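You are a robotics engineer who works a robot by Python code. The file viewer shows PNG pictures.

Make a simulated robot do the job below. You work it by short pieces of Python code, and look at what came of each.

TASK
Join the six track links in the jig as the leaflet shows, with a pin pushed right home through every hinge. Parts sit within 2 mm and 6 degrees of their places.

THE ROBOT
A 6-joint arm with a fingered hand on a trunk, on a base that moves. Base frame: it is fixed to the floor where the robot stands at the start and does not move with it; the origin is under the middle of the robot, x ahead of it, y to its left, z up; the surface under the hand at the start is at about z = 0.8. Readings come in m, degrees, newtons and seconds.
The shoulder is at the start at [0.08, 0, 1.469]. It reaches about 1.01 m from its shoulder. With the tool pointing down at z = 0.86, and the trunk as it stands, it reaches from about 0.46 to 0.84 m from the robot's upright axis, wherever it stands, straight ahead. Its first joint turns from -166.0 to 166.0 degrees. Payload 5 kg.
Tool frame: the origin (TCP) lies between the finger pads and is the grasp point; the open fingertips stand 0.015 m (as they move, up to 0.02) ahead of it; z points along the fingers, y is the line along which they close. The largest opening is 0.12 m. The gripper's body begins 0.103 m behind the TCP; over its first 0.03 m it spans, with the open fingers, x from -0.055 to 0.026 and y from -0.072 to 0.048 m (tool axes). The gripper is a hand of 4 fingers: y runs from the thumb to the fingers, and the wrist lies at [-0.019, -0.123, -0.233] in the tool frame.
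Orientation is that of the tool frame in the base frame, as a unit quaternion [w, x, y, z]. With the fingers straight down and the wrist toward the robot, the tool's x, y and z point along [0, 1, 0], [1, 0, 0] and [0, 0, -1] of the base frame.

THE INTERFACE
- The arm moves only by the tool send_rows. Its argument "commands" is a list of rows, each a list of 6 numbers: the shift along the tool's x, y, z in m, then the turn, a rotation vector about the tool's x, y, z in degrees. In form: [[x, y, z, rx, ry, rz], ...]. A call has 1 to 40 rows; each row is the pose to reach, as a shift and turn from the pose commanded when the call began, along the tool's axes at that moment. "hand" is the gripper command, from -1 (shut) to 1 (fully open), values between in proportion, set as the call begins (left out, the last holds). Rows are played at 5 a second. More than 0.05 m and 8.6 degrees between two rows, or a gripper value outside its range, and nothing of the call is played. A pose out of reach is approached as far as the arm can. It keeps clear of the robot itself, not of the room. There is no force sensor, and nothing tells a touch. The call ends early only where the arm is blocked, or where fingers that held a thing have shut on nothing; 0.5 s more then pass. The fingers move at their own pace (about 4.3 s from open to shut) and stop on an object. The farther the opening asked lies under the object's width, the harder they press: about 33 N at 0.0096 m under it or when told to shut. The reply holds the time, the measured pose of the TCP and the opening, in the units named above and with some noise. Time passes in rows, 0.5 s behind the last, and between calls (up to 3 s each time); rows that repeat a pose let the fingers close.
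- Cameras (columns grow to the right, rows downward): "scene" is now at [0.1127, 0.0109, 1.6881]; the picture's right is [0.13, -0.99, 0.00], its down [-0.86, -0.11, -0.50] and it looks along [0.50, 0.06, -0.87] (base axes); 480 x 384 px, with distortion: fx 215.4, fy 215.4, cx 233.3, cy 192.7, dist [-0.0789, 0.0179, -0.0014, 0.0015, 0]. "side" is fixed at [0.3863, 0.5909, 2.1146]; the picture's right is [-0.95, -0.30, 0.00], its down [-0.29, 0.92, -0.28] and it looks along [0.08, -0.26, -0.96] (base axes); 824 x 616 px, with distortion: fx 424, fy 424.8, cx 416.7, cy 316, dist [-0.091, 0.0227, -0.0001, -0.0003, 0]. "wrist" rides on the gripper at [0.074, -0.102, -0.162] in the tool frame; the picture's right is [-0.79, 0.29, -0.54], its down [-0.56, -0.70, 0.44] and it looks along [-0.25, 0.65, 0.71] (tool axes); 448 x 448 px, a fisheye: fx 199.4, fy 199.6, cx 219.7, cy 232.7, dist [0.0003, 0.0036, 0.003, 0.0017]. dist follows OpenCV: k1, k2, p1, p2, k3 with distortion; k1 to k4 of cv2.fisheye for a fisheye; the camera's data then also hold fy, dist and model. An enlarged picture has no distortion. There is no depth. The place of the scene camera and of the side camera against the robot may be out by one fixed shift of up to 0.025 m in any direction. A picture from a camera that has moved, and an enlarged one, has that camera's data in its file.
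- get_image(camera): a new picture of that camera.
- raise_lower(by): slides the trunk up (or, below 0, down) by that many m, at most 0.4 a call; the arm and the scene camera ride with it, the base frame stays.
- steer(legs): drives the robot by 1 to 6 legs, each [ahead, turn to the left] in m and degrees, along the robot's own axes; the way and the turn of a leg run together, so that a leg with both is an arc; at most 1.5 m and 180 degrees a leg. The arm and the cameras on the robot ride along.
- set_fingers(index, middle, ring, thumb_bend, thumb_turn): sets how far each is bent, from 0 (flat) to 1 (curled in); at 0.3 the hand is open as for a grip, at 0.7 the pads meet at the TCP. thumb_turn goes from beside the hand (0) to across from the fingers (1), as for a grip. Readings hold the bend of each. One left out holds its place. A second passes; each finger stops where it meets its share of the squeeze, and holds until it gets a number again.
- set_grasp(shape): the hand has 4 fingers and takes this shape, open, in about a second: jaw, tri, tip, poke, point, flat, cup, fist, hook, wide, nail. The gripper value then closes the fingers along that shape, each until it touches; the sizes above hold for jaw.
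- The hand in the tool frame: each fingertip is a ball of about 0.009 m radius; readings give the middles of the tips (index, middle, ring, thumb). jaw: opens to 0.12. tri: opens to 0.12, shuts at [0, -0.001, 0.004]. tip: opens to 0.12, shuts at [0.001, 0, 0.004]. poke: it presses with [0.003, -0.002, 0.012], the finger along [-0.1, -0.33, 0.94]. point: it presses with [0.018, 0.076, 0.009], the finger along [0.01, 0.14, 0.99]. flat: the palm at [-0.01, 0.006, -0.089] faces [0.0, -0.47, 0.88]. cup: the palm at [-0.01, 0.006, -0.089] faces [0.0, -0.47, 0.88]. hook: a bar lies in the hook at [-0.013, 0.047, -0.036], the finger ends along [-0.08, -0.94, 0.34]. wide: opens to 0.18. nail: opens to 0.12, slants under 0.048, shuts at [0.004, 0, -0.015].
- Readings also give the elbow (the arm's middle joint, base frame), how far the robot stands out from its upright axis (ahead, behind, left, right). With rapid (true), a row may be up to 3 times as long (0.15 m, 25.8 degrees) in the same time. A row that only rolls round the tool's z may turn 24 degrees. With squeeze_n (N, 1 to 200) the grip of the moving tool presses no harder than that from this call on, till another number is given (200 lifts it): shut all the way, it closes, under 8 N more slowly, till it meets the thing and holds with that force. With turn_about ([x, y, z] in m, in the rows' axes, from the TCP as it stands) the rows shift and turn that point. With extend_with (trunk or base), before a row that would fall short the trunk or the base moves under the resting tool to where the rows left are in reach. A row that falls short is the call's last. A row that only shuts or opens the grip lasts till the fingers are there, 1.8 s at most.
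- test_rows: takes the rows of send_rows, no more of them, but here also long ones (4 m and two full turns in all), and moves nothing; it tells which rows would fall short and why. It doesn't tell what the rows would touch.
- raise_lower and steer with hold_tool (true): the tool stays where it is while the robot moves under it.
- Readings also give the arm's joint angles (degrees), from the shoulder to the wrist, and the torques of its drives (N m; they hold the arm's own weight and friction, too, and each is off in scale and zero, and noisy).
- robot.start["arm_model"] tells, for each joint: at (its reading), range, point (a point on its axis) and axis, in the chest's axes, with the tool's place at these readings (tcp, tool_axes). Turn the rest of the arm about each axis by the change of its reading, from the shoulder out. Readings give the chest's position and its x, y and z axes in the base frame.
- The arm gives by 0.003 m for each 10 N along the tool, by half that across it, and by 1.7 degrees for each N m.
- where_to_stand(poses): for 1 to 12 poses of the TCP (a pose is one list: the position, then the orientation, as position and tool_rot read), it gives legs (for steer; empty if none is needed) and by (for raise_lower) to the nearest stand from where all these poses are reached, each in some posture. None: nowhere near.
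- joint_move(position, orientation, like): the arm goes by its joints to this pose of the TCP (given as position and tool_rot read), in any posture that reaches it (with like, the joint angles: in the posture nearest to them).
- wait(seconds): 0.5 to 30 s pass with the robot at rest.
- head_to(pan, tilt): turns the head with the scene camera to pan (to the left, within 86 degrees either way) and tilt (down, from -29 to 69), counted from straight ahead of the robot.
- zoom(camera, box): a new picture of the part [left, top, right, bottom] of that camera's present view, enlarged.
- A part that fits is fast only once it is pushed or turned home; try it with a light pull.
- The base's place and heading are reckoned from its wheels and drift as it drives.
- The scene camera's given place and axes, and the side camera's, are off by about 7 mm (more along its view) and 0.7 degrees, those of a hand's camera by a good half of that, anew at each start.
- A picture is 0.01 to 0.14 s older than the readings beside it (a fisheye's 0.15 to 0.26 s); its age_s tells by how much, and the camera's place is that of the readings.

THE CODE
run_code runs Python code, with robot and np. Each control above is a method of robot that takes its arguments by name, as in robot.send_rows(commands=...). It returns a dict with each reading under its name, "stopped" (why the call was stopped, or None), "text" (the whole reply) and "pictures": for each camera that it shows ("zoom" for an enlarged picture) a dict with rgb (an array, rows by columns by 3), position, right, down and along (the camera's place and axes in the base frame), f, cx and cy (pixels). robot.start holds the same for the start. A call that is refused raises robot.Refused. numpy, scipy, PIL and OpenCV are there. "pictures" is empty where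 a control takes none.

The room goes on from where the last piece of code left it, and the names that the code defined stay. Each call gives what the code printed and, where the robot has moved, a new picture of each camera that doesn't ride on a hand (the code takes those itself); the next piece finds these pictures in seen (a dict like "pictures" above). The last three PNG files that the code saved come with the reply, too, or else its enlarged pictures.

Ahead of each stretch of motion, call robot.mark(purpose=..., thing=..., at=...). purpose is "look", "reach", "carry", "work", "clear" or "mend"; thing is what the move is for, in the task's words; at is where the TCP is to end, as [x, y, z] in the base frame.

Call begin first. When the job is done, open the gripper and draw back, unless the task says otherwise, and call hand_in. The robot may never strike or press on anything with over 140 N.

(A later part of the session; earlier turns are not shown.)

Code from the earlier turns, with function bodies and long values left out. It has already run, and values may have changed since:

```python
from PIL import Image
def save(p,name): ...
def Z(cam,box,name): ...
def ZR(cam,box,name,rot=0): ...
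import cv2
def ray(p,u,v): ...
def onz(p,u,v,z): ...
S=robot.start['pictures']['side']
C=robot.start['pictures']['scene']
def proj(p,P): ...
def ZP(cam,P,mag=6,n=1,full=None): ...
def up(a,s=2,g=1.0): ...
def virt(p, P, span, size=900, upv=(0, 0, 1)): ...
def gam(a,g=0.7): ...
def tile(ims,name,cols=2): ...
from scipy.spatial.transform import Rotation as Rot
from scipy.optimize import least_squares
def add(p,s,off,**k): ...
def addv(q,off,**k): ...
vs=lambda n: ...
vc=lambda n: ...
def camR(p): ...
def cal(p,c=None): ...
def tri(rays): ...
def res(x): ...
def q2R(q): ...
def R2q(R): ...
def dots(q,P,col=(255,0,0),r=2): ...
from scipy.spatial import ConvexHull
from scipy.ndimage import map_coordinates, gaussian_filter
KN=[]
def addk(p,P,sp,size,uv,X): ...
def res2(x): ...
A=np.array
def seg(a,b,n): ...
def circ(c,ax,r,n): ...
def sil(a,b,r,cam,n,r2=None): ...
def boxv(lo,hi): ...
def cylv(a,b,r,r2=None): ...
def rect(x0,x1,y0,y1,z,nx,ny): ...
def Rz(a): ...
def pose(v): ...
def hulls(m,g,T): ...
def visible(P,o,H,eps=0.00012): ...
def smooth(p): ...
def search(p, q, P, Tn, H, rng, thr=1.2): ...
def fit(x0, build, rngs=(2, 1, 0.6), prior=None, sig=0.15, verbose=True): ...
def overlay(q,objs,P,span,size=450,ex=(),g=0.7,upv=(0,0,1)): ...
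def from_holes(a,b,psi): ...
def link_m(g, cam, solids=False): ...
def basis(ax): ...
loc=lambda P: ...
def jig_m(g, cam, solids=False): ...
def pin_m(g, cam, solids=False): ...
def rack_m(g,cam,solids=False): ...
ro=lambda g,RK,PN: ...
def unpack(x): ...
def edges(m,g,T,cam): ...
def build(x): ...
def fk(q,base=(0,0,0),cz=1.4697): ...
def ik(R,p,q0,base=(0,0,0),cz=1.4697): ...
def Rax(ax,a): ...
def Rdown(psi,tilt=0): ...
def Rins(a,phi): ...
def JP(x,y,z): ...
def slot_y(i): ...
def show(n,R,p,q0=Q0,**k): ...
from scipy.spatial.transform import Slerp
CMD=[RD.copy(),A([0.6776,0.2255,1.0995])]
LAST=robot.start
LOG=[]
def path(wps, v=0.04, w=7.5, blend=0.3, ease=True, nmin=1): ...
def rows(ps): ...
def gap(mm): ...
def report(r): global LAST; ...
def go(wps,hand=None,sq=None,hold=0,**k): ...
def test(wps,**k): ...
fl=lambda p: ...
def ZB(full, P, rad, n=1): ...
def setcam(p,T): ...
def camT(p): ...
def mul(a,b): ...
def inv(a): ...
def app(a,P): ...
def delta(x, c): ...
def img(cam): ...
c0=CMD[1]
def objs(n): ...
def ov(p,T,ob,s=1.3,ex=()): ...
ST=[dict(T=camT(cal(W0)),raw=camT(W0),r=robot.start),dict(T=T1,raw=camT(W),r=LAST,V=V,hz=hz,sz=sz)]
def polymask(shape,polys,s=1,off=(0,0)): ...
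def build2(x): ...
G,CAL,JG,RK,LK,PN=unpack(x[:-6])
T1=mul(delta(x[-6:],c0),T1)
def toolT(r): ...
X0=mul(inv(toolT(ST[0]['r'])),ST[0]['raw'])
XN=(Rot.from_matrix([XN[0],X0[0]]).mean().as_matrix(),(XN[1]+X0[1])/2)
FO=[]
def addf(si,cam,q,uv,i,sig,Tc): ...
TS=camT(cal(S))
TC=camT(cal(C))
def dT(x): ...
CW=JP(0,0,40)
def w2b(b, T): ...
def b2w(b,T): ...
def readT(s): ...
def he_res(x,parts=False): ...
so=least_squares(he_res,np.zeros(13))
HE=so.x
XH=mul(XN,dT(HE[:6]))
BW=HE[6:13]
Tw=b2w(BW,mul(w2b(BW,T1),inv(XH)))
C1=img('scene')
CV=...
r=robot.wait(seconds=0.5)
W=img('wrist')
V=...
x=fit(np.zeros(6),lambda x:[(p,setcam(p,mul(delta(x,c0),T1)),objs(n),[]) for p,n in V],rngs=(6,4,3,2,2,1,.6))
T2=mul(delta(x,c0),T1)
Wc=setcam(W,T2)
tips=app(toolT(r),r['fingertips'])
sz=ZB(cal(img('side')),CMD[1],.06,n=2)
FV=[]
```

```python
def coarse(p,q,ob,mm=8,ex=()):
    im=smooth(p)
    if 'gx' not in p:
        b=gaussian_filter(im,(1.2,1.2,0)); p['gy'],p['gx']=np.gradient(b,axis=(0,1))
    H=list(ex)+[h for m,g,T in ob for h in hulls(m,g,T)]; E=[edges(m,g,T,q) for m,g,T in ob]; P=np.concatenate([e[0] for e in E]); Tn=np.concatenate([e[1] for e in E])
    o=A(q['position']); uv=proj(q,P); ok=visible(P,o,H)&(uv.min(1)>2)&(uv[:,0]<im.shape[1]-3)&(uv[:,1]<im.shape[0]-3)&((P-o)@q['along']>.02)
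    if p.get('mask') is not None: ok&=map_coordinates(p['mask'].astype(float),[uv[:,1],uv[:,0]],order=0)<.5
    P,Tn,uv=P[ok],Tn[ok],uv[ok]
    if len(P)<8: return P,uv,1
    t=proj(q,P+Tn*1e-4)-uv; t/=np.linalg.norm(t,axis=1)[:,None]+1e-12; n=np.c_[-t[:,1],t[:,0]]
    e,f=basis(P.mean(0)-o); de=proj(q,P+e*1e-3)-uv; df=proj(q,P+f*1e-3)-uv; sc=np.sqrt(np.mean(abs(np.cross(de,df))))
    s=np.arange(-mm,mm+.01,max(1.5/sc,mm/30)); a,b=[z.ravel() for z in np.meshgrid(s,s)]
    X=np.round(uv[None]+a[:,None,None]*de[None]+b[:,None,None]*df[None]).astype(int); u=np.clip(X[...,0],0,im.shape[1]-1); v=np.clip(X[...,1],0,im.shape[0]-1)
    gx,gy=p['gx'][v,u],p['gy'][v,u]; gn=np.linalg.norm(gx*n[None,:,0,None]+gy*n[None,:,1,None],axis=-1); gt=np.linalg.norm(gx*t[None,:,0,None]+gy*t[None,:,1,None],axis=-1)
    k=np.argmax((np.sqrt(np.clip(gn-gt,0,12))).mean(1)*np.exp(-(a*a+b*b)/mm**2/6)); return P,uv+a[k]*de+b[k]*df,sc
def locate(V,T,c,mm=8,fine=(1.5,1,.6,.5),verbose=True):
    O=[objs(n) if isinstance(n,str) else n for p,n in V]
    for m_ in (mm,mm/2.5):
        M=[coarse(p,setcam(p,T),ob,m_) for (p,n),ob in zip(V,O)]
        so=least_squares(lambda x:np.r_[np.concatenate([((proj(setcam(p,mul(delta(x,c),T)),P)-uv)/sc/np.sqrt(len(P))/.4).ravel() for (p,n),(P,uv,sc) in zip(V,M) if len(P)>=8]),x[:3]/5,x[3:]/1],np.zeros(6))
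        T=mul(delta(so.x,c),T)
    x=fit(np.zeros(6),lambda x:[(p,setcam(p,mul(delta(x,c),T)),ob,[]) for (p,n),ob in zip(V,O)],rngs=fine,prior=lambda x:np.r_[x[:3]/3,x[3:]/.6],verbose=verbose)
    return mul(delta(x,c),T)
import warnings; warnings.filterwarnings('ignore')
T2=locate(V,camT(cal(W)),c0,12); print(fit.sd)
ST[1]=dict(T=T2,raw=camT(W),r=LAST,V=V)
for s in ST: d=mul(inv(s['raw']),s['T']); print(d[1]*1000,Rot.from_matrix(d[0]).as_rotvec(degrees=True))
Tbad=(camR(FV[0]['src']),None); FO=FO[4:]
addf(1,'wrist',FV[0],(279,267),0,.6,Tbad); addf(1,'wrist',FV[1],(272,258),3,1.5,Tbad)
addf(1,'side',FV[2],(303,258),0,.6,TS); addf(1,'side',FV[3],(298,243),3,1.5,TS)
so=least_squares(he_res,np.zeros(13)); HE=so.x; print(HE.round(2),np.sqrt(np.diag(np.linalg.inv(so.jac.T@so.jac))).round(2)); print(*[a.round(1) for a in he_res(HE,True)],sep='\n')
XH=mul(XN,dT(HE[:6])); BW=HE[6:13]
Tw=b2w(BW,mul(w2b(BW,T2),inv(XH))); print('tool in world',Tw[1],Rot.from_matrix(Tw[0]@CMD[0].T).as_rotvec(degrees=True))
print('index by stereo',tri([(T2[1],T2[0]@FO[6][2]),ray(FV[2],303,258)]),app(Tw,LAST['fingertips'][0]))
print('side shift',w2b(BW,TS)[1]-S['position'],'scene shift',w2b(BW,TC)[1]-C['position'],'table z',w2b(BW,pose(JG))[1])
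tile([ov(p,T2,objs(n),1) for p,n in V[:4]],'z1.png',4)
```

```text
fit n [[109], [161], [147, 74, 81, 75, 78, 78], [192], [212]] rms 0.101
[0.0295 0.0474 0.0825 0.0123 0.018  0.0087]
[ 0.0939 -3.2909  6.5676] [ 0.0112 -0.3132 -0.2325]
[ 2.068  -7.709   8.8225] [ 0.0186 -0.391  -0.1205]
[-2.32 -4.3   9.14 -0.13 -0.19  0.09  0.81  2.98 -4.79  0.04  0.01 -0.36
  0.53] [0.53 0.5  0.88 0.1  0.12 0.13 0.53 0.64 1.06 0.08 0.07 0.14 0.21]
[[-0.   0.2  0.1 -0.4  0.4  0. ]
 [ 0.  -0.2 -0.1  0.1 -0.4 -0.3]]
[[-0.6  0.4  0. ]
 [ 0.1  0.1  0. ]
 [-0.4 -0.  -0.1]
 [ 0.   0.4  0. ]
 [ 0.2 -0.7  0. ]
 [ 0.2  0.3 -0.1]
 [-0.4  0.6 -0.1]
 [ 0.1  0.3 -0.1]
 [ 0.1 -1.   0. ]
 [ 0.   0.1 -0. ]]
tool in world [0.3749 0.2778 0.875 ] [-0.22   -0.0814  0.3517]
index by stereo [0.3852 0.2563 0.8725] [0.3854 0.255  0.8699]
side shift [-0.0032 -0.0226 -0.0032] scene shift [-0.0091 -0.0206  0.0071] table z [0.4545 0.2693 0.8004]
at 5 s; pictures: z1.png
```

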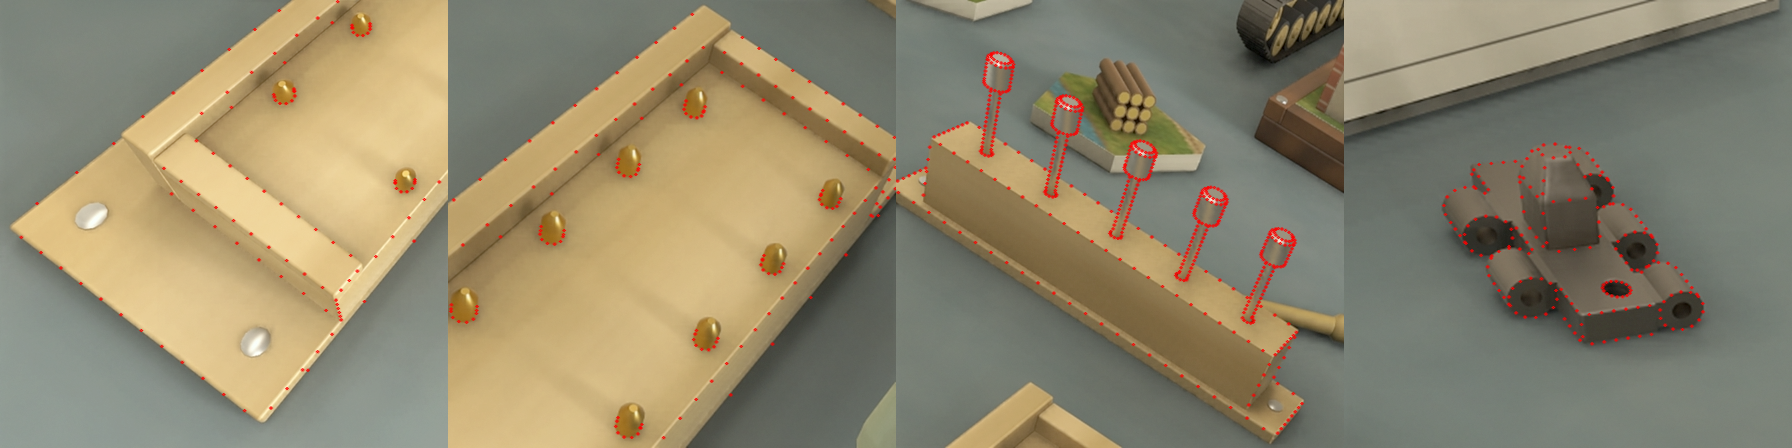

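```python
_path=path
def path(wps,v=0.04,w=7.5,blend=0.3,ease=True,nmin=1):
    Rs=[CMD[0]]+[a for a,b in wps]; Ps=A([CMD[1]]+[b for a,b in wps]); ro_=Rot.from_matrix(Rs)
    d=np.maximum(np.linalg.norm(np.diff(Ps,axis=0),axis=1)/A(v),np.degrees((ro_[1:]*ro_[:-1].inv()).magnitude())/w)+1e-6
    s=np.r_[0,np.cumsum(d)]; sl=Slerp(s,ro_); T=s[-1]
    lin=lambda u:(sl(np.clip(u,0,T)),A([np.interp(u,s,Ps[:,k]) for k in range(3)]))
    def at(u):
        for i in range(1,len(s)-1):
            b=blend*min(d[i-1],d[i])
            if abs(u-s[i])<b:
                t=(u-s[i]+b)/2/b; r0,p0=lin(s[i]-b+b*t); r1,p1=lin(s[i]+b*t)
                return Slerp([0,1],Rot.concatenate([r0,r1]))(t).as_matrix(),p0+(p1-p0)*t
        r,p=lin(u); return r.as_matrix(),p
    n=nmin
    while True:
        sp=A([min(1,(i+1)/2.6,(n-i-.6)/2.6) if ease else 1 for i in range(n)])
        if sp.sum()>=T: break
        n+=1
    return [at(u) for u in np.cumsum(sp)/sp.sum()*T]
PF=(Rax('x',3.0),A([0.0004,-0.0003,0.0045]))
OFF=[np.eye(3),np.zeros(3)]   # actual = OFF applied to command
def toolW(Tc): return b2w(BW,mul(w2b(BW,Tc),inv(XH)))
def setoff(Tc):
    Tb=mul(w2b(BW,Tc),inv(XH)); OFF[:]=[Tb[0]@CMD[0].T,Tb[1]-CMD[1]]; print('OFF',(OFF[1]*1000).round(2),Rot.from_matrix(OFF[0]).as_rotvec(degrees=True).round(2))
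def cmd(Tw,F=None):
    # command that puts the tool-fixed frame F at the world pose Tw
    Tb=mul(w2b(BW,Tw),inv(PF if F is None else F)); return OFF[0].T@Tb[0],Tb[1]-OFF[1]
def camW(p): return b2w(BW,mul(mul(camT(p),inv(XN)),XH))
def camC(): return b2w(BW,mul((OFF[0]@CMD[0],CMD[1]+OFF[1]),XH))
setoff(T2)
def lgrasp(n,tilt,h=19.3,rev=0): return cmd((Rdown(LK[n][3]+rev,tilt),LK[n][:3]/1000+[0,0,h/1000]))
g_=lgrasp('l3',-15); test([g_])
go([g_],hand=gap(22),v=0.015,hold=1)
W=img('wrist'); Wc=setcam(W,camW(W)); c0=LK['l3'][:3]/1000+[0,0,.02]
V=[(ZB(Wc,JP(10,85,25),.04),'jig'),(ZB(Wc,JP(5,-40,35),.05),'jig'),(ZB(Wc,pose(RK)[1]+[0,0,.035],.08),'rack'),(ZB(Wc,pose(LK['l1'])[1]+[0,0,.01],.04),'l1'),(ZB(Wc,pose(LK['l2'])[1]+[0,0,.01],.025),'l2')]
T=locate(V,camW(W),c0,5); ST.append(dict(T=T,raw=camT(W),r=LAST,V=V)); setoff(T)
def rel(a,b): d=mul(inv(a),b); return np.r_[d[1]*1000,Rot.from_matrix(d[0]).as_rotvec(degrees=True)].round(2)
print('pinch in link',rel(pose(LK['l3']),mul(toolW(T),PF))[:3])
def handviews(T,c,ob,span=.07,size=750,name='z1.png',extra=()):
    hz=ZB(setcam(W,T),c,span*.52,2); sz=ZB(cal(S),c,.06,2); tips=app(toolW(T),LAST['fingertips'])[[0,3]]; out=[]
    for q in (setcam(hz,T),cal(sz)):
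        v=overlay(q,ob,c,span,size,upv=-A(q['down']) if q['cam']=='wrist' else (1,.15,0)); dots(v,tips,col=(0,0,255),r=.009/span*size); out.append(v)
    tile(out+list(extra),name); return hz,sz
hz,sz=handviews(T,c0-[0,0,.005],objs('l3'))
```

```text
OFF [ 1.13  0.39 -0.07] [-0.18 -0.07 -0.  ]
4 every row is in reach
t 6.2 stop None pos [0.3723, 0.285, 0.8254] d [0.1 1.6 1.2] [ 0.27 -0.    0.05] gap 0.0221 tips [0.0006, 0.0188, 0.0052] [0.0001, -0.0211, 0.0034] q [-65.6, 6.0, 0.0, 85.6, -38.6, -109.9, 134.0] cz 1.4697
fit n [[104], [169], [152, 69, 78, 72, 77, 75], [192], [142]] rms 0.1
OFF [0.18 2.33 0.88] [ 0.27  0.02 -0.  ]
pinch in link [-2.17 -0.23 20.22]
at 6 s; pictures: scene, side, z1.png
```

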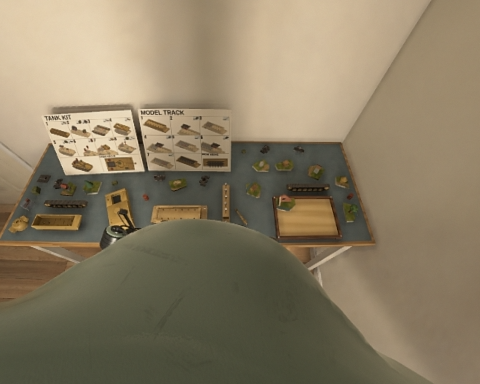

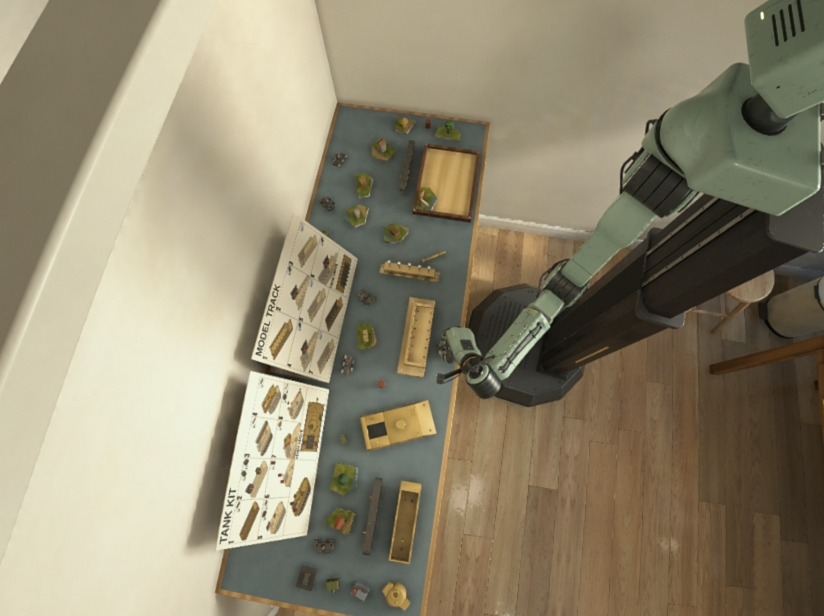

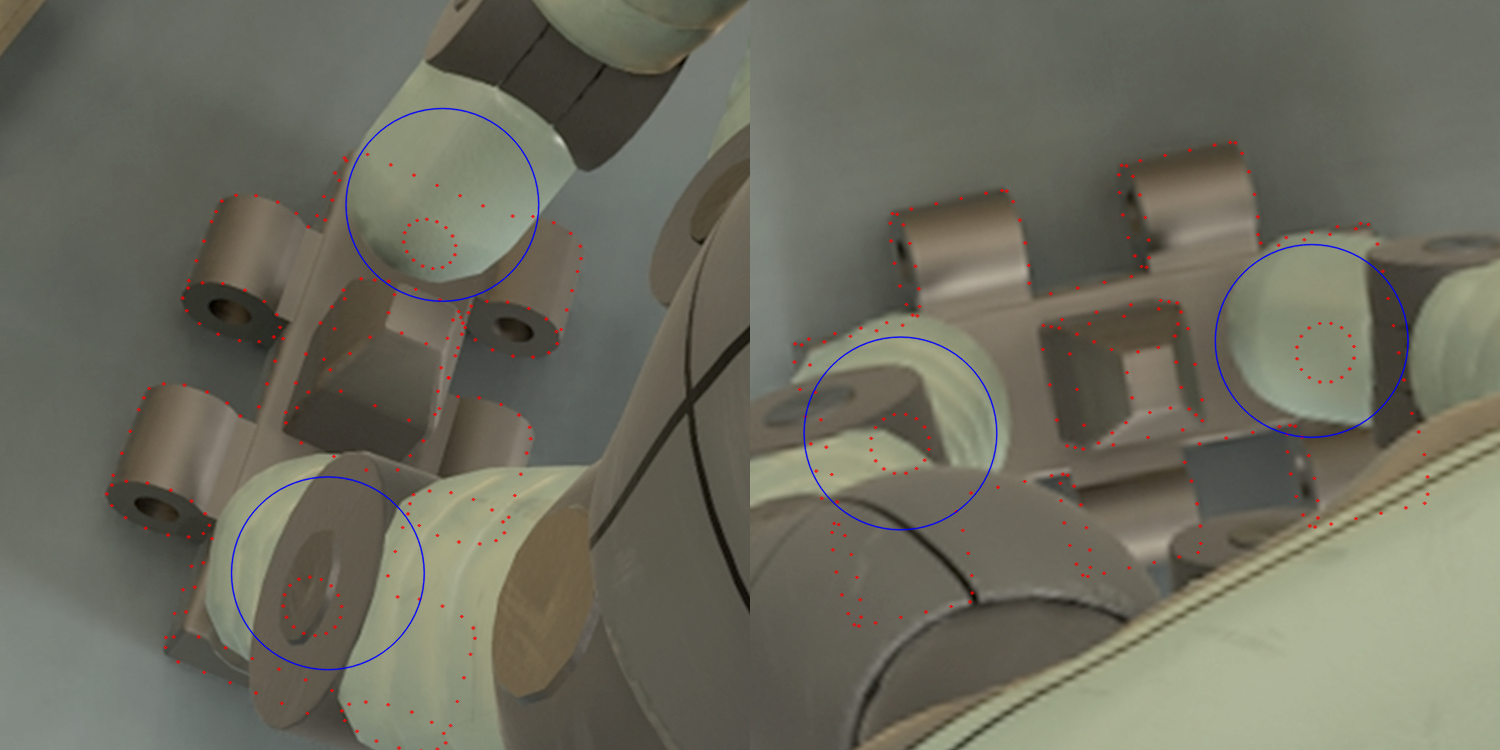

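```python
g_=lgrasp('l3',-15)
go([g_],hand=-1,sq=15,hold=3)
print(LAST['fingertips'])
W=img('wrist'); V=[(ZB(Wc,JP(10,85,25),.04),'jig'),(ZB(Wc,JP(5,-40,35),.05),'jig'),(ZB(Wc,pose(RK)[1]+[0,0,.035],.08),'rack'),(ZB(Wc,pose(LK['l1'])[1]+[0,0,.01],.04),'l1')]
T=locate(V,camW(W),c0,5); ST.append(dict(T=T,raw=camT(W),r=LAST,V=V)); setoff(T)
print('pinch in link',rel(pose(LK['l3']),mul(toolW(T),PF))[:3])
hz,sz=handviews(T,c0-[0,0,.005],objs('l3'))
```

```text
t 7.4 stop None pos [0.3738, 0.2829, 0.8251] d [0.7 1.5 1.9] [0.39 0.03 0.01] gap 0.0093 tips [0.0022, 0.0118, 0.0035] [-0.0008, -0.0153, 0.0035] q [-65.4, 6.0, 0.0, 85.4, -38.9, -109.9, 133.8] cz 1.4697
[[0.0022, 0.0118, 0.0035], [-0.0111, -0.0047, -0.059], [-0.0314, -0.0082, -0.0689], [-0.0008, -0.0153, 0.0035]]
fit n [[102], [169], [150, 70, 77, 74, 75, 77], [194]] rms 0.1
OFF [1.15 2.41 0.79] [ 0.29  0.03 -0.05]
pinch in link [ 0.25  0.94 19.19]
at 7 s; pictures: scene, side, z1.png
```

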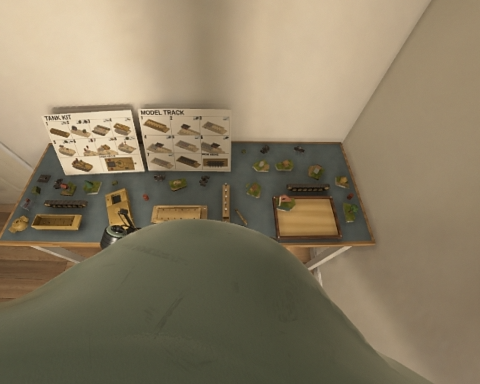

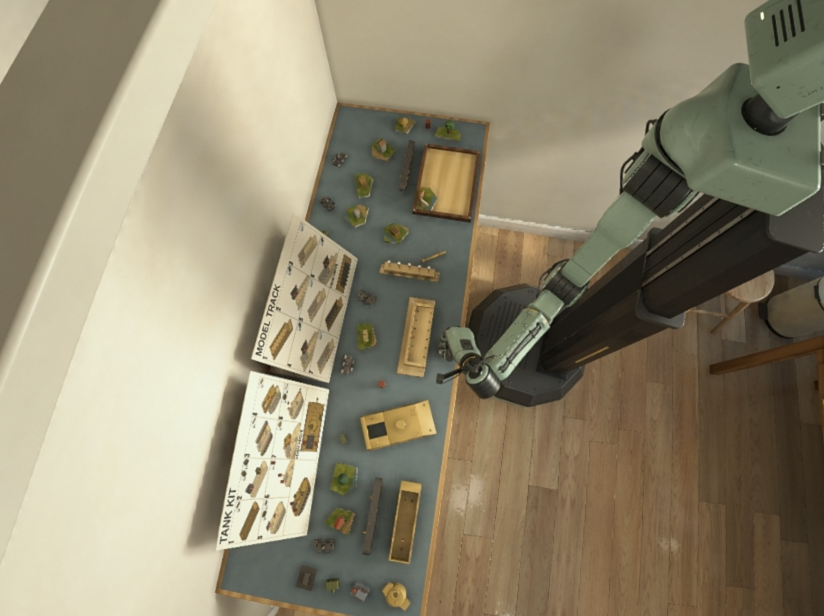

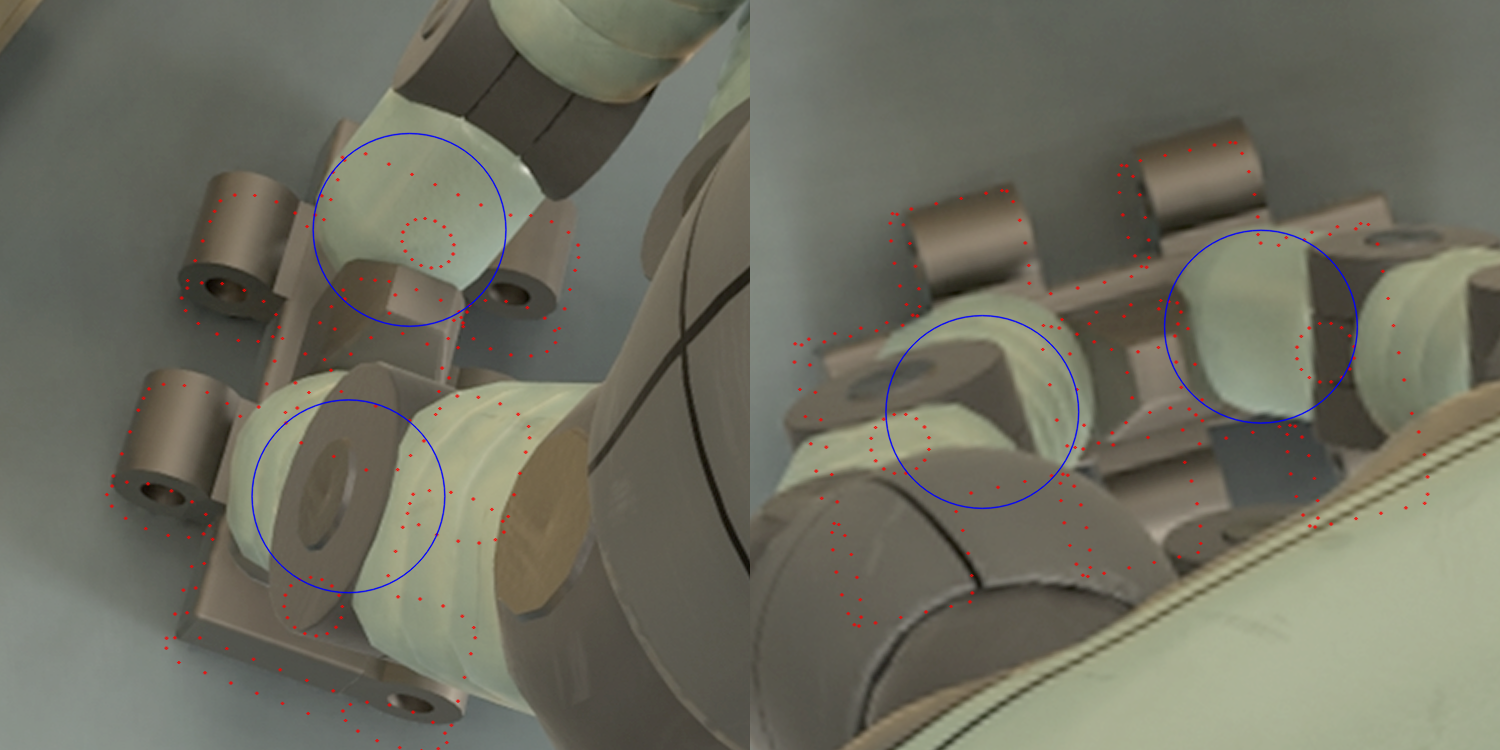

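```python
SPH=A([[np.cos(a)*np.cos(b),np.sin(a)*np.cos(b),np.sin(b)] for a in np.arange(12)*np.pi/6 for b in (-1.05,-.52,0,.52,1.05)]+[[0,0,1],[0,0,-1]])
def fingers(Tw,ft=None):
    ft=A(LAST['fingertips'] if ft is None else ft); i,t=ft[0],ft[3]
    ch=[[(i,.0098),(i+[.002,.014,-.014],.011)],[(i+[.002,.016,-.017],.0135),(i+[.005,.028,-.04],.014)],[(t,.0115),(t+[.003,-.008,-.014],.012)],[(t+[.004,-.014,-.023],.014),(t+[.006,-.022,-.06],.016)],[(A([0,-.035,-.075]),.022),(A([-.015,-.02,-.13]),.045)]]
    return [ConvexHull(np.concatenate([app(Tw,c)+r*SPH for c,r in k])).equations for k in ch]
def greenmask(p):
    a=gaussian_filter(p['rgb'].astype(float),(1,1,0)); m=((a[...,1]-a[...,0]>3)&(a[...,1]-a[...,2]>14)).astype(np.uint8)
    m=cv2.morphologyEx(m,cv2.MORPH_OPEN,np.ones((7,7),np.uint8)); return cv2.dilate(m,np.ones((7,7),np.uint8))
def fitobj(m,T0,views,ex,c,mm=4,rngs=(2,1.5,1,.7,.5),pr=(3,4)):
    # views: (raw, camera)
    T=T0
    if mm:
        M=[coarse(p,q,[(m,G,T)],mm,ex) for p,q in views]
        so=least_squares(lambda x:np.r_[np.concatenate([((proj(q,P+x/1000)-uv)/sc/np.sqrt(len(P))/.4).ravel() for (p,q),(P,uv,sc) in zip(views,M) if len(P)>=8]),x/2],np.zeros(3)); T=(T[0],T[1]+so.x/1000)
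    x=fit(np.zeros(6),lambda x:[(p,q,[(m,G,mul(delta(x,c),T))],ex) for p,q in views],rngs=rngs,prior=lambda x:np.r_[x[:3]/pr[0],x[3:]/pr[1]])
    return mul(delta(x,c),T)
def showfit(views,ob,c,ex=(),span=.075,size=750,name='z1.png'):
    tile([overlay(q,ob,c,span,size,ex=ex,upv=-A(q['down']) if q['cam']=='wrist' else (1,.15,0)) for p,q in views],name,len(views))
vw=[(hz,setcam(hz,T)),(sz,cal(sz))]; ex=fingers(toolW(T))
TL=fitobj(link_m,pose(LK['l3']),vw,ex,c0); print(rel(pose(LK['l3']),TL),fit.sd)
showfit(vw,[(link_m,G,TL)],c0-[0,0,.01],ex)
```

```text
fit n [[114], [94]] rms 0.115
[ 1.51  0.9   2.33 -0.09 -2.27  2.7 ] [0.062  0.1201 0.2377 0.3144 0.2777 0.1511]
at 7 s; pictures: z1.png
```

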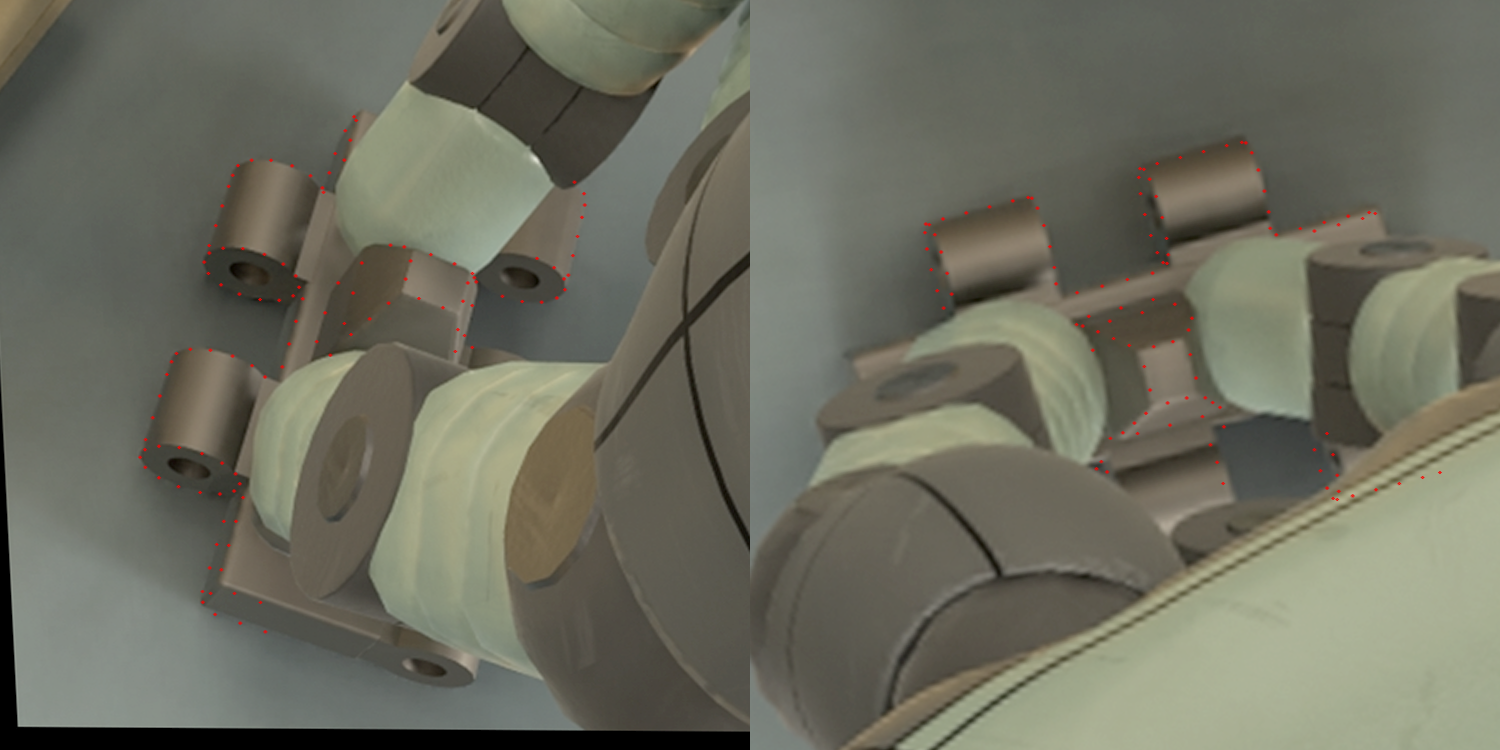

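```python
v_=virt(vw[0][1],c0-[0,0,.01],.075,750,-A(vw[0][1]['down']))
FP=[[(245,480),(255,410),(300,362),(360,342),(400,335),(455,358),(600,355),(650,230),(750,50),(1500,-400),(1500,900),(750,660),(600,640),(480,645),(400,622),(320,606),(285,565),(255,540)],
    [(330,195),(345,150),(405,78),(450,0),(700,-600),(1200,-400),(720,0),(660,85),(600,170),(565,192),(480,265),(440,240),(380,233),(350,250)]]
FP=[A([T[0].T@ray(v_,*uv)[1] for uv in P]) for P in FP]
def fmask(p,mm=1.0):
    m=np.zeros(p['rgb'].shape[:2],np.uint8)
    for D in FP: cv2.fillPoly(m,[np.c_[p['f']*D[:,0]/D[:,2]+p['cx'],p['f']*D[:,1]/D[:,2]+p['cy']].astype(np.int32)],1)
    k=2*int(p['f']*mm/200)+1; p['mask']=cv2.dilate(m,np.ones((k,k),np.uint8)); return p
fmask(hz); sz['mask']=greenmask(sz)
_fitobj=fitobj
def fitobj(m,T0,views,ex,c,mm=4,rngs=(2,1.5,1,.7,.5),pr=(3,4),other=()):
    T=T0; E=[list(other)+([] if q['cam']=='wrist' else list(ex)) for p,q in views]
    if mm:
        M=[coarse(p,q,[(m,G,T)],mm,e) for (p,q),e in zip(views,E)]
        so=least_squares(lambda x:np.r_[np.concatenate([((proj(q,P+x/1000)-uv)/sc/np.sqrt(len(P))/.4).ravel() for (p,q),(P,uv,sc) in zip(views,M) if len(P)>=8]),x/2],np.zeros(3)); T=(T[0],T[1]+so.x/1000)
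    x=fit(np.zeros(6),lambda x:[(p,q,[(m,G,mul(delta(x,c),T))],e) for (p,q),e in zip(views,E)],rngs=rngs,prior=lambda x:np.r_[x[:3]/pr[0],x[3:]/pr[1]])
    return mul(delta(x,c),T)
TL=fitobj(link_m,TL,vw,ex,c0,mm=0); print(rel(pose(LK['l3']),TL),fit.sd)
HELD=mul(inv(toolW(T)),TL)
def slot(i,h=0): return Rz(JG[3]),JP(0,slot_y(i),G['jf']+h)
robot.mark(purpose='carry',thing='first track link to the jig',at=fl(cmd(slot(1),HELD)[1]))
e_=cmd(slot(1,13),HELD); m_=cmd(slot(1,28),HELD); u_=(CMD[0],CMD[1]+[0,0,.062])
test([u_,m_,e_],v=.025)
go([u_,m_,e_],v=[.025,.03,.012],hold=2,blend=.45)
W=img('wrist'); Image.fromarray(up(W['rgb'],2,.8)).save('z1.png')
```

```text
fit n [[121], [86]] rms 0.112
[ 1.56  0.9   2.32 -0.13 -2.24  2.8 ] [0.0591 0.1188 0.2395 0.3095 0.2788 0.1553]
16 would fall short: row 3 (row 3: joint 5 at its end (1 is at the shoulder); short by 0.008 m and 0.0 degrees; another posture of the arm reaches the last pose; with extend_with the robot looks for a place from which the rows are in reach)
t 11.5 stop None pos [0.4427, 0.3337, 0.8685] d [-0.2 -0.7  0.6] [-0.04  0.16  0.15] gap 0.0084 tips [0.0029, 0.0132, 0.0051] [0.0007, -0.0131, 0.0017] q [-45.1, -4.6, 0.0, 105.6, -15.3, -63.9, 47.3] cz 1.4697
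at 12 s; pictures: scene, side, z1.png
```

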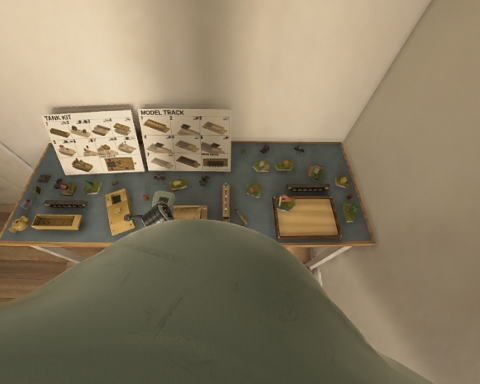

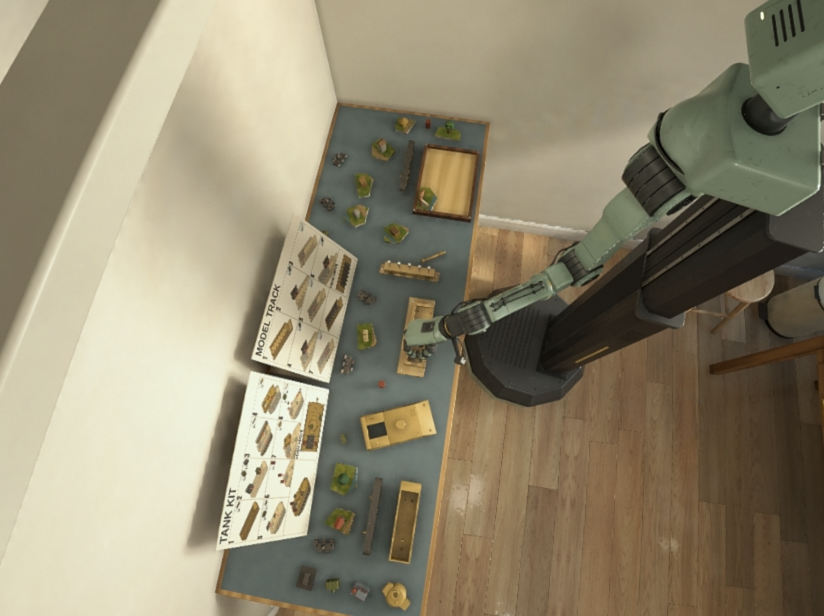

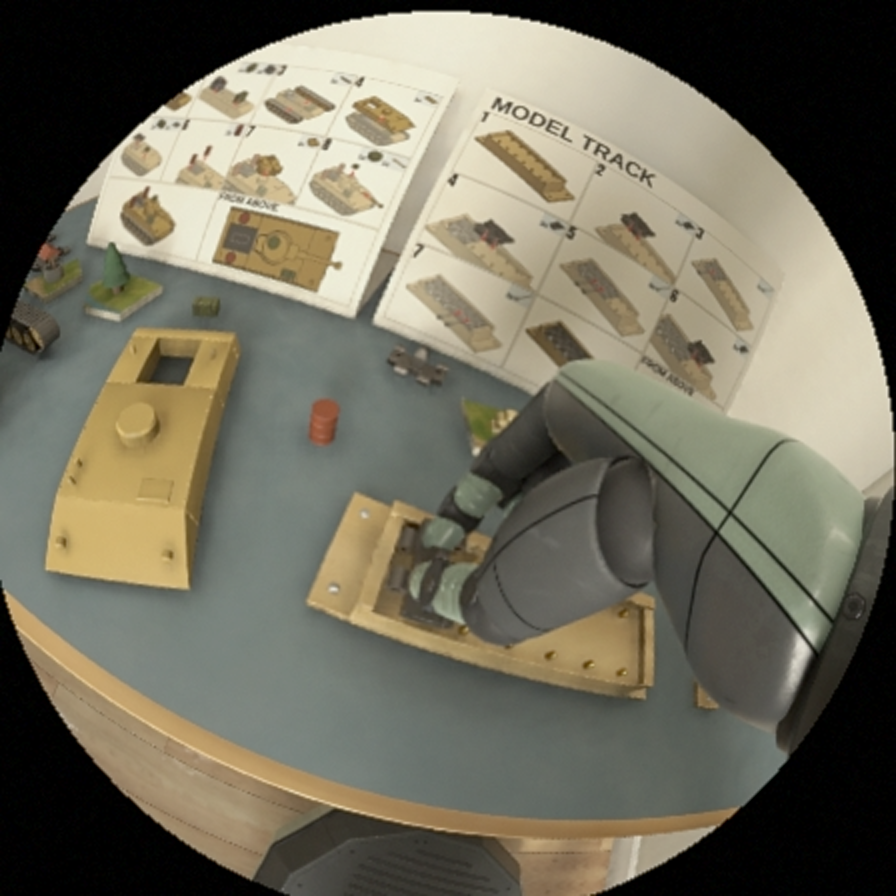

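```python
WI=dict(W,position=np.zeros(3),right=A([1.,0,0]),down=A([0,1.,0]),along=A([0,0,1.]))
HM=np.zeros((448*6,448*6),np.uint8)
cv2.fillPoly(HM,[(A([(442,505),(466,457),(518,405),(558,360),(600,354),(700,394),(792,430),(862,505),(896,490),(896,770),(778,760),(745,735),(696,694),(676,622),(655,596),(602,617),(510,654),(468,638),(455,600),(470,560),(490,520),(465,530)])*3).astype(np.int32)],1)
FP=[[(245,480),(255,410),(300,362),(360,342),(400,335),(455,358),(600,355),(650,230),(750,50),(900,50),(900,700),(750,660),(600,640),(480,645),(400,622),(320,606),(285,565),(255,540)],
    [(330,195),(345,150),(405,78),(450,0),(520,-100),(800,-100),(720,0),(660,85),(600,170),(565,192),(480,265),(440,240),(380,233),(350,250)]]
for P in FP: cv2.fillPoly(HM,[((proj(WI,[ST[-1]['T'][0].T@ray(v_,*uv)[1] for uv in P])+.5)*6).astype(np.int32)],1)
HM=cv2.dilate(HM,np.ones((11,11),np.uint8))
def fmask(p,grow=0):
    U,Vv=np.meshgrid(np.arange(448),np.arange(448)); uv=((proj(WI,np.c_[(U.ravel()-p['cx']+1e-6)/p['f'],(Vv.ravel()-p['cy'])/p['f'],np.ones(U.size)])+.5)*6).astype(int).clip(0,448*6-1)
    p['mask']=HM[uv[:,1],uv[:,0]].reshape(448,448)|cv2.dilate((p['rgb'].max(2)<6).astype(np.uint8),np.ones((9,9),np.uint8)); return p
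PLACED=[]; PINS=[]; RACKED=[1,2,3,4,5]
def objs(n):
    if n=='jig': return [(jig_m,G,pose(JG))]+[(link_m,G,T) for T in PLACED]+[(pin_m,G,T) for T in PINS]
    if n=='rack': return ro(G,RK,{i:PN[i] for i in RACKED})
    return [(link_m,G,pose(LK[n]))]
def locate(V,T,c,mm=8,fine=(1.5,1,.6,.5),verbose=True,ex=()):
    O=[objs(n) if isinstance(n,str) else n for p,n in V]
    for m_ in (mm,mm/2.5):
        M=[coarse(p,setcam(p,T),ob,m_,ex) for (p,n),ob in zip(V,O)]
        so=least_squares(lambda x:np.r_[np.concatenate([((proj(setcam(p,mul(delta(x,c),T)),P)-uv)/sc/np.sqrt(len(P))/.4).ravel() for (p,n),(P,uv,sc) in zip(V,M) if len(P)>=8]),x[:3]/mm*3,x[3:]/mm*15],np.zeros(6),loss='soft_l1')
        T=mul(delta(so.x,c),T)
    x=fit(np.zeros(6),lambda x:[(p,setcam(p,mul(delta(x,c),T)),ob,ex) for (p,n),ob in zip(V,O)],rngs=fine,prior=lambda x:np.r_[x[:3]/2,x[3:]/.4],verbose=verbose)
    return mul(delta(x,c),T)
TG=dict(jl=lambda:(JP(10,90,22),.045,'jig'),jm=lambda:(JP(0,15,30),.045,'jig'),jr=lambda:(JP(0,-75,25),.05,'jig'),rack=lambda:(pose(RK)[1]+[0,0,.035],.08,'rack'))
def station(tg,c,mm=3,held=(),keep=True):
    global W,Wc
    W=img('wrist'); T=camW(W); Wc=setcam(W,T); V=[]
    for t in tg:
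        P,rad,n=t if not isinstance(t,str) else TG[t]() if t in TG else (pose(LK[t])[1]+[0,0,.01],.036,t)
        V.append((fmask(ZB(Wc,P,rad)),n))
    ex=fingers(toolW(T))+[h for m,F in held for h in hulls(m,G,mul(toolW(T),F))]
    T2=locate(V,T,c,mm,ex=ex); print('vs reading',rel(toolW(T),toolW(T2)),'sd',fit.sd.round(2)); Wc=setcam(W,T2); station.V=V; station.ex=ex
    if keep: ST.append(dict(T=T2,raw=camT(W),r=LAST,cmd=(CMD[0].copy(),CMD[1].copy()),stand=STAND))
    setoff(T2); return T2
STAND=0
def heldviews(T,c,rad=.042):
    hz=fmask(ZB(setcam(W,T),c,rad,2)); sz=ZB(cal(S),c,.06,2); sz['mask']=greenmask(sz); return [(hz,setcam(hz,T)),(sz,cal(sz))]
c0=slot(1,20)[1]; T=station(['jl','jr','l2'],c0,held=[(link_m,HELD)])
vw=heldviews(T,slot(1,14)[1]); ex=fingers(toolW(T))
TL=fitobj(link_m,mul(toolW(T),HELD),vw,ex,c0); print('link in slot',rel(slot(1),TL),fit.sd,'slip',rel(mul(toolW(T),HELD),TL))
def showfit(views,ob,c,ex=(),span=.085,size=750,name='z1.png'):
    out=[]
    for p,q in views:
        v=virt(q,c,span,size,-A(q['down']) if q['cam']=='wrist' else (1,.15,0)); v['rgb']=gam(v['rgb'],.7); H=([] if q['cam']=='wrist' else list(ex))+[h for m,g_,T in ob for h in hulls(m,g_,T)]
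        for k,(m,g_,T) in enumerate(ob):
            P,_=edges(m,g_,T,q); P=P[visible(P,A(q['position']),H)]
            if len(P) and p.get('mask') is not None: uv=proj(q,P); P=P[map_coordinates(p['mask'].astype(float),[uv[:,1],uv[:,0]],order=0,cval=1)<.5]
            if len(P): dots(v,P,col=(255,0,0) if k==0 else (0,0,255),r=1)
        out.append(v)
    tile(out,name,len(views)); return out
showfit(vw,[(link_m,G,TL)]+objs('jig'),slot(1,14)[1],ex)
```

```text
fit n [[68], [32], [223]] rms 0.103
vs reading [ 0.83  2.84 -0.14  0.06  0.21 -0.03] sd [0.08 0.08 0.2  0.06 0.06 0.02]
OFF [ 0.84  1.04 -0.41] [0.08 0.24 0.14]
fit n [[126], [122]] rms 0.099
link in slot [ 0.19  0.52 11.41  3.05 -1.59  3.93] [0.0536 0.0436 0.1559 0.2652 0.2489 0.1161] slip [ 0.79  1.88 -0.27  3.21 -1.83  3.75]
at 12 s; pictures: z1.png
```

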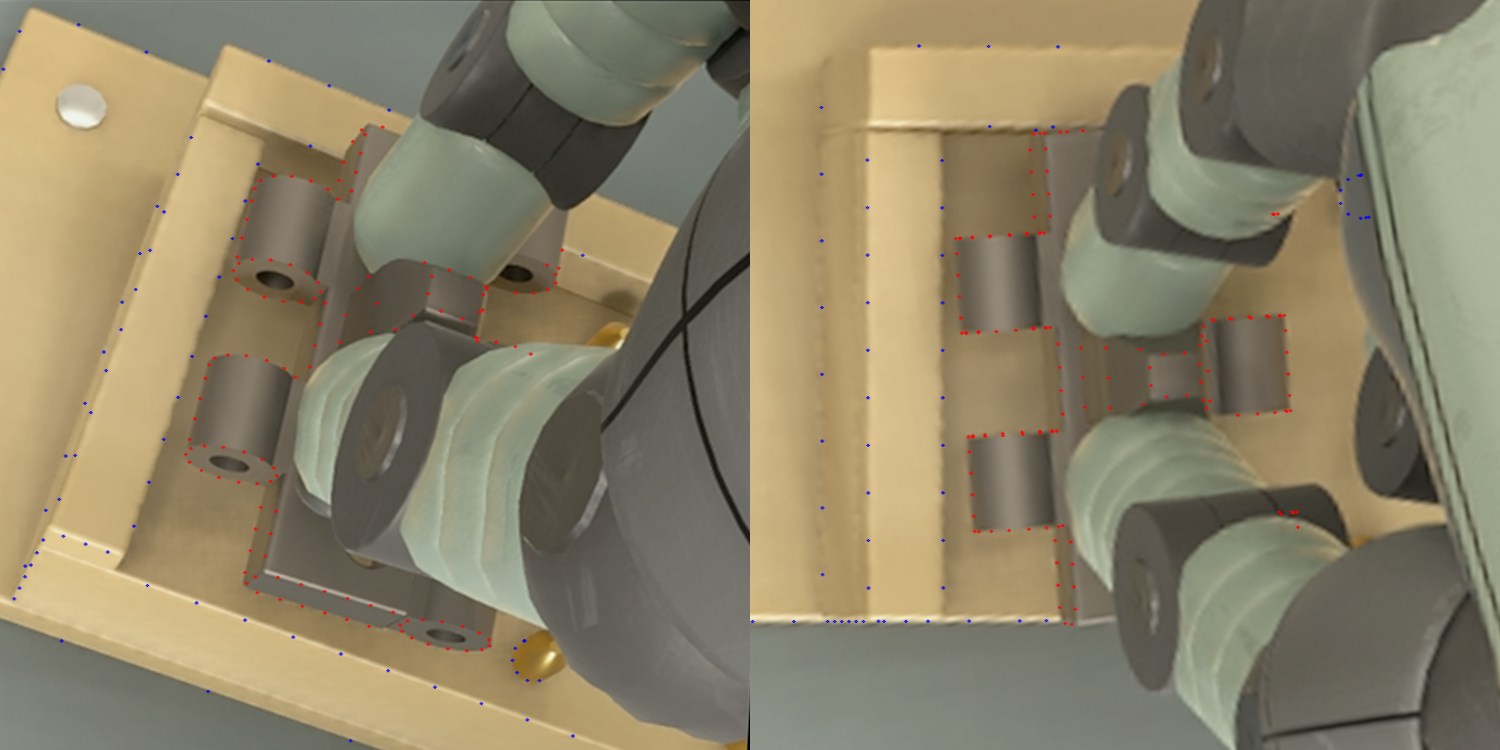

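```python
_c=[CMD[0].copy(),CMD[1].copy()]; PATHS=[]
CMD[:]=LOG[0][:2]; PATHS.append((0,path([LOG[1][:2]])))
CMD[:]=LOG[2][:2]; PATHS.append((0,path([LOG[3][:2]],v=.015)))
CMD[:]=LOG[3][:2]; PATHS.append((0,path([LOG[4][:2]])))
CMD[:]=LOG[4][:2]; PATHS.append((0,path([u_,m_,e_],v=[.025,.03,.012],blend=.45))); CMD[:]=_c
for i,s in enumerate(ST): s['np']=i; s['stand']=0
def go(wps,hand=None,sq=None,hold=0,check=True,**k):
    ps=path(wps,**k); ps+=[ps[-1]]*hold; kw={}
    if hand is not None: kw['hand']=hand
    if sq is not None: kw['squeeze_n']=sq
    if check:
        t=robot.test_rows(commands=rows(ps))['text']
        if not t.startswith('every row'): raise RuntimeError(t)
    r=robot.send_rows(commands=rows(ps),**kw); CMD[:]=[ps[-1][0].copy(),ps[-1][1].copy()]; PATHS.append((STAND,ps)); report(r)
    if r['stopped']: print(r['text']); raise RuntimeError('stopped')
    return r
_station=station
def station(*a,**k):
    T=_station(*a,**k); ST[-1].setdefault('np',len(PATHS)); return T
def sh(T,x=0,y=0,z=0): return T[0],T[1]+Rz(JG[3])@A([x,y,z])/1000
HELD=mul(inv(toolW(T)),TL)
go([cmd(sh(slot(1,10.5),-.8),HELD),cmd(sh(slot(1,6.5),-.7),HELD)],v=.004,w=3,hold=1)
def checklink(i,tg,show=True):
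    global T,TL,vw,ex,HELD
    c0=slot(i,20)[1]; T=station(tg,c0,held=[(link_m,HELD)]); T0=mul(toolW(T),HELD)
    vw=heldviews(T,T0[1]+[0,0,.006]); ex=fingers(toolW(T))
    TL=fitobj(link_m,T0,vw,ex,c0,other=[h for m,g,t in objs('jig')[1:] for h in hulls(m,g,t)]); print('link in slot',rel(slot(i),TL),fit.sd.round(2),'slip',rel(T0,TL))
    HELD=mul(inv(toolW(T)),TL)
    if show: showfit(vw,[(link_m,G,TL)]+objs('jig'),T0[1]+[0,0,.006],ex,size=640)
checklink(1,['jl','jr','l2'])
```

```text
t 12.8 stop None pos [0.4425, 0.3353, 0.8634] d [0.1 0.3 0.4] [ 0.29 -0.16 -0.05] gap 0.0081 tips [0.0029, 0.0132, 0.0051] [0.0008, -0.0129, 0.0029] q [-47.8, -2.7, 0.0, 103.9, -20.2, -68.7, 52.9] cz 1.4697
fit n [[64], [4], [207]] rms 0.106
vs reading [-0.19  2.72 -0.81  0.03  0.06  0.04] sd [0.14 0.09 0.42 0.12 0.08 0.02]
OFF [0.87 1.   0.5 ] [ 0.3   0.01 -0.09]
fit n [[126], [130]] rms 0.116
link in slot [-0.07  0.19  6.24  0.72 -0.69 -1.56] [0.06 0.06 0.18 0.35 0.28 0.13] slip [ 0.49  0.15 -1.06  0.53 -0.43 -1.34]
at 13 s; pictures: scene, side, z1.png
```

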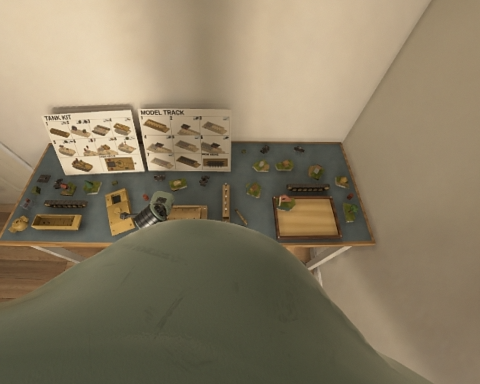

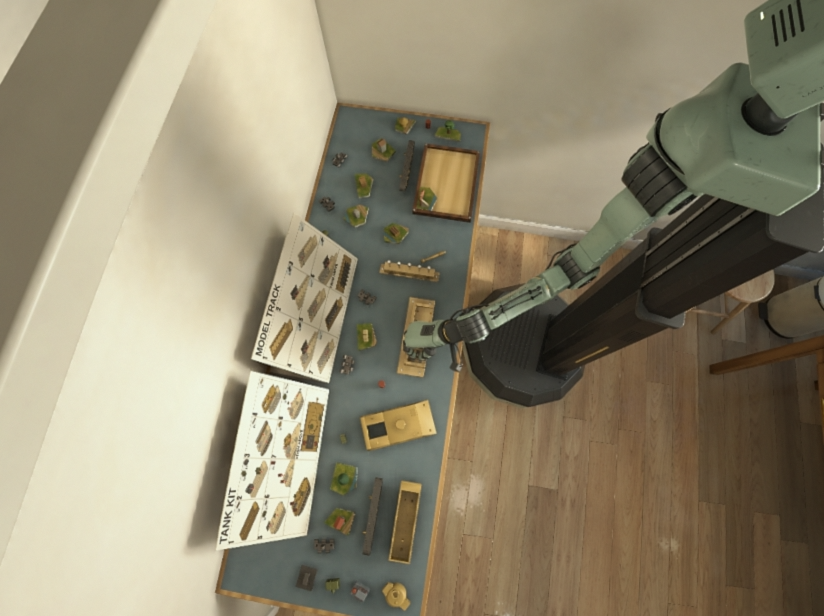

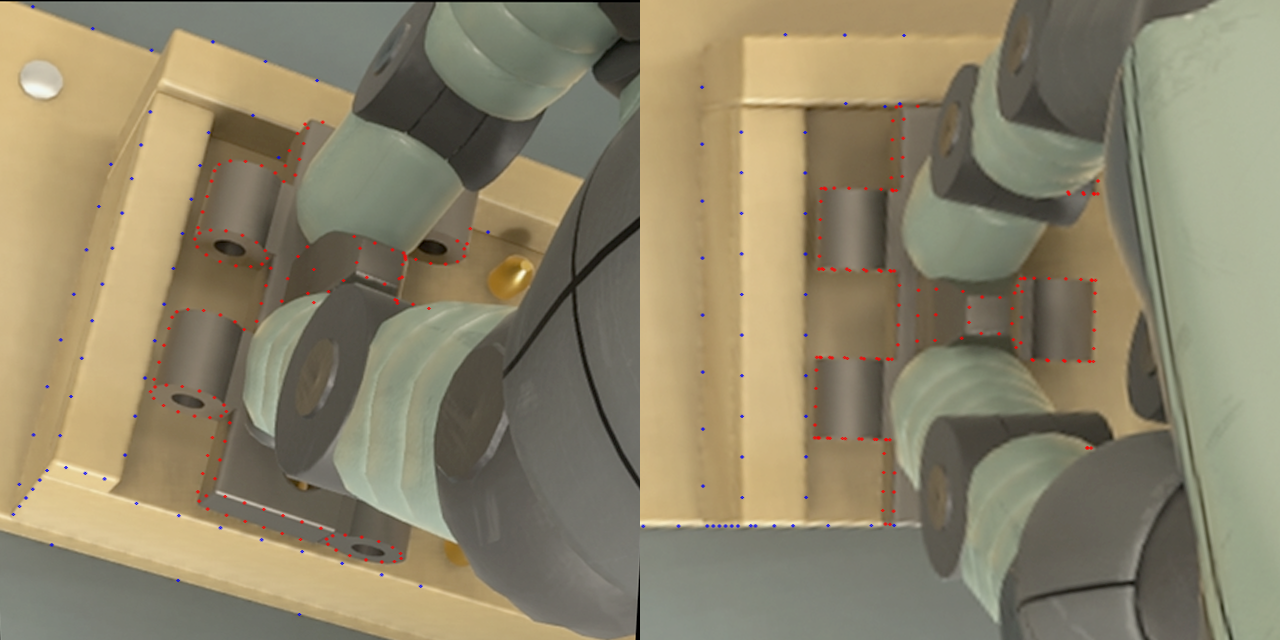

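```python
go([cmd(sh(slot(1,-.7),-.1),HELD)],v=.004,w=3,hold=1)
TG['jl']=lambda:(JP(10,80,22),.055,'jig')
checklink(1,['jl','jm','l2'])
```

```text
t 13.9 stop None pos [0.442, 0.3346, 0.8582] d [-0.6 -0.5  2.2] [ 0.38 -0.   -0.06] gap 0.0068 tips [0.0043, 0.0133, 0.0048] [0.0021, -0.0128, 0.0042] q [-47.1, -2.2, 0.0, 102.7, -19.0, -68.2, 50.6] cz 1.4691
fit n [[67], [2], [210]] rms 0.105
vs reading [-1.12  3.73  0.09  0.22 -0.04 -0.05] sd [0.14 0.09 0.43 0.14 0.08 0.02]
OFF [1.78 0.7  1.18] [ 0.14  0.25 -0.08]
fit n [[127], [111]] rms 0.113
link in slot [ 0.26 -0.01  0.23 -0.16  0.18 -0.92] [0.08 0.09 0.19 0.31 0.26 0.13] slip [-0.4   0.45  0.38 -0.04 -0.08 -0.92]
at 14 s; pictures: scene, side, z1.png
```

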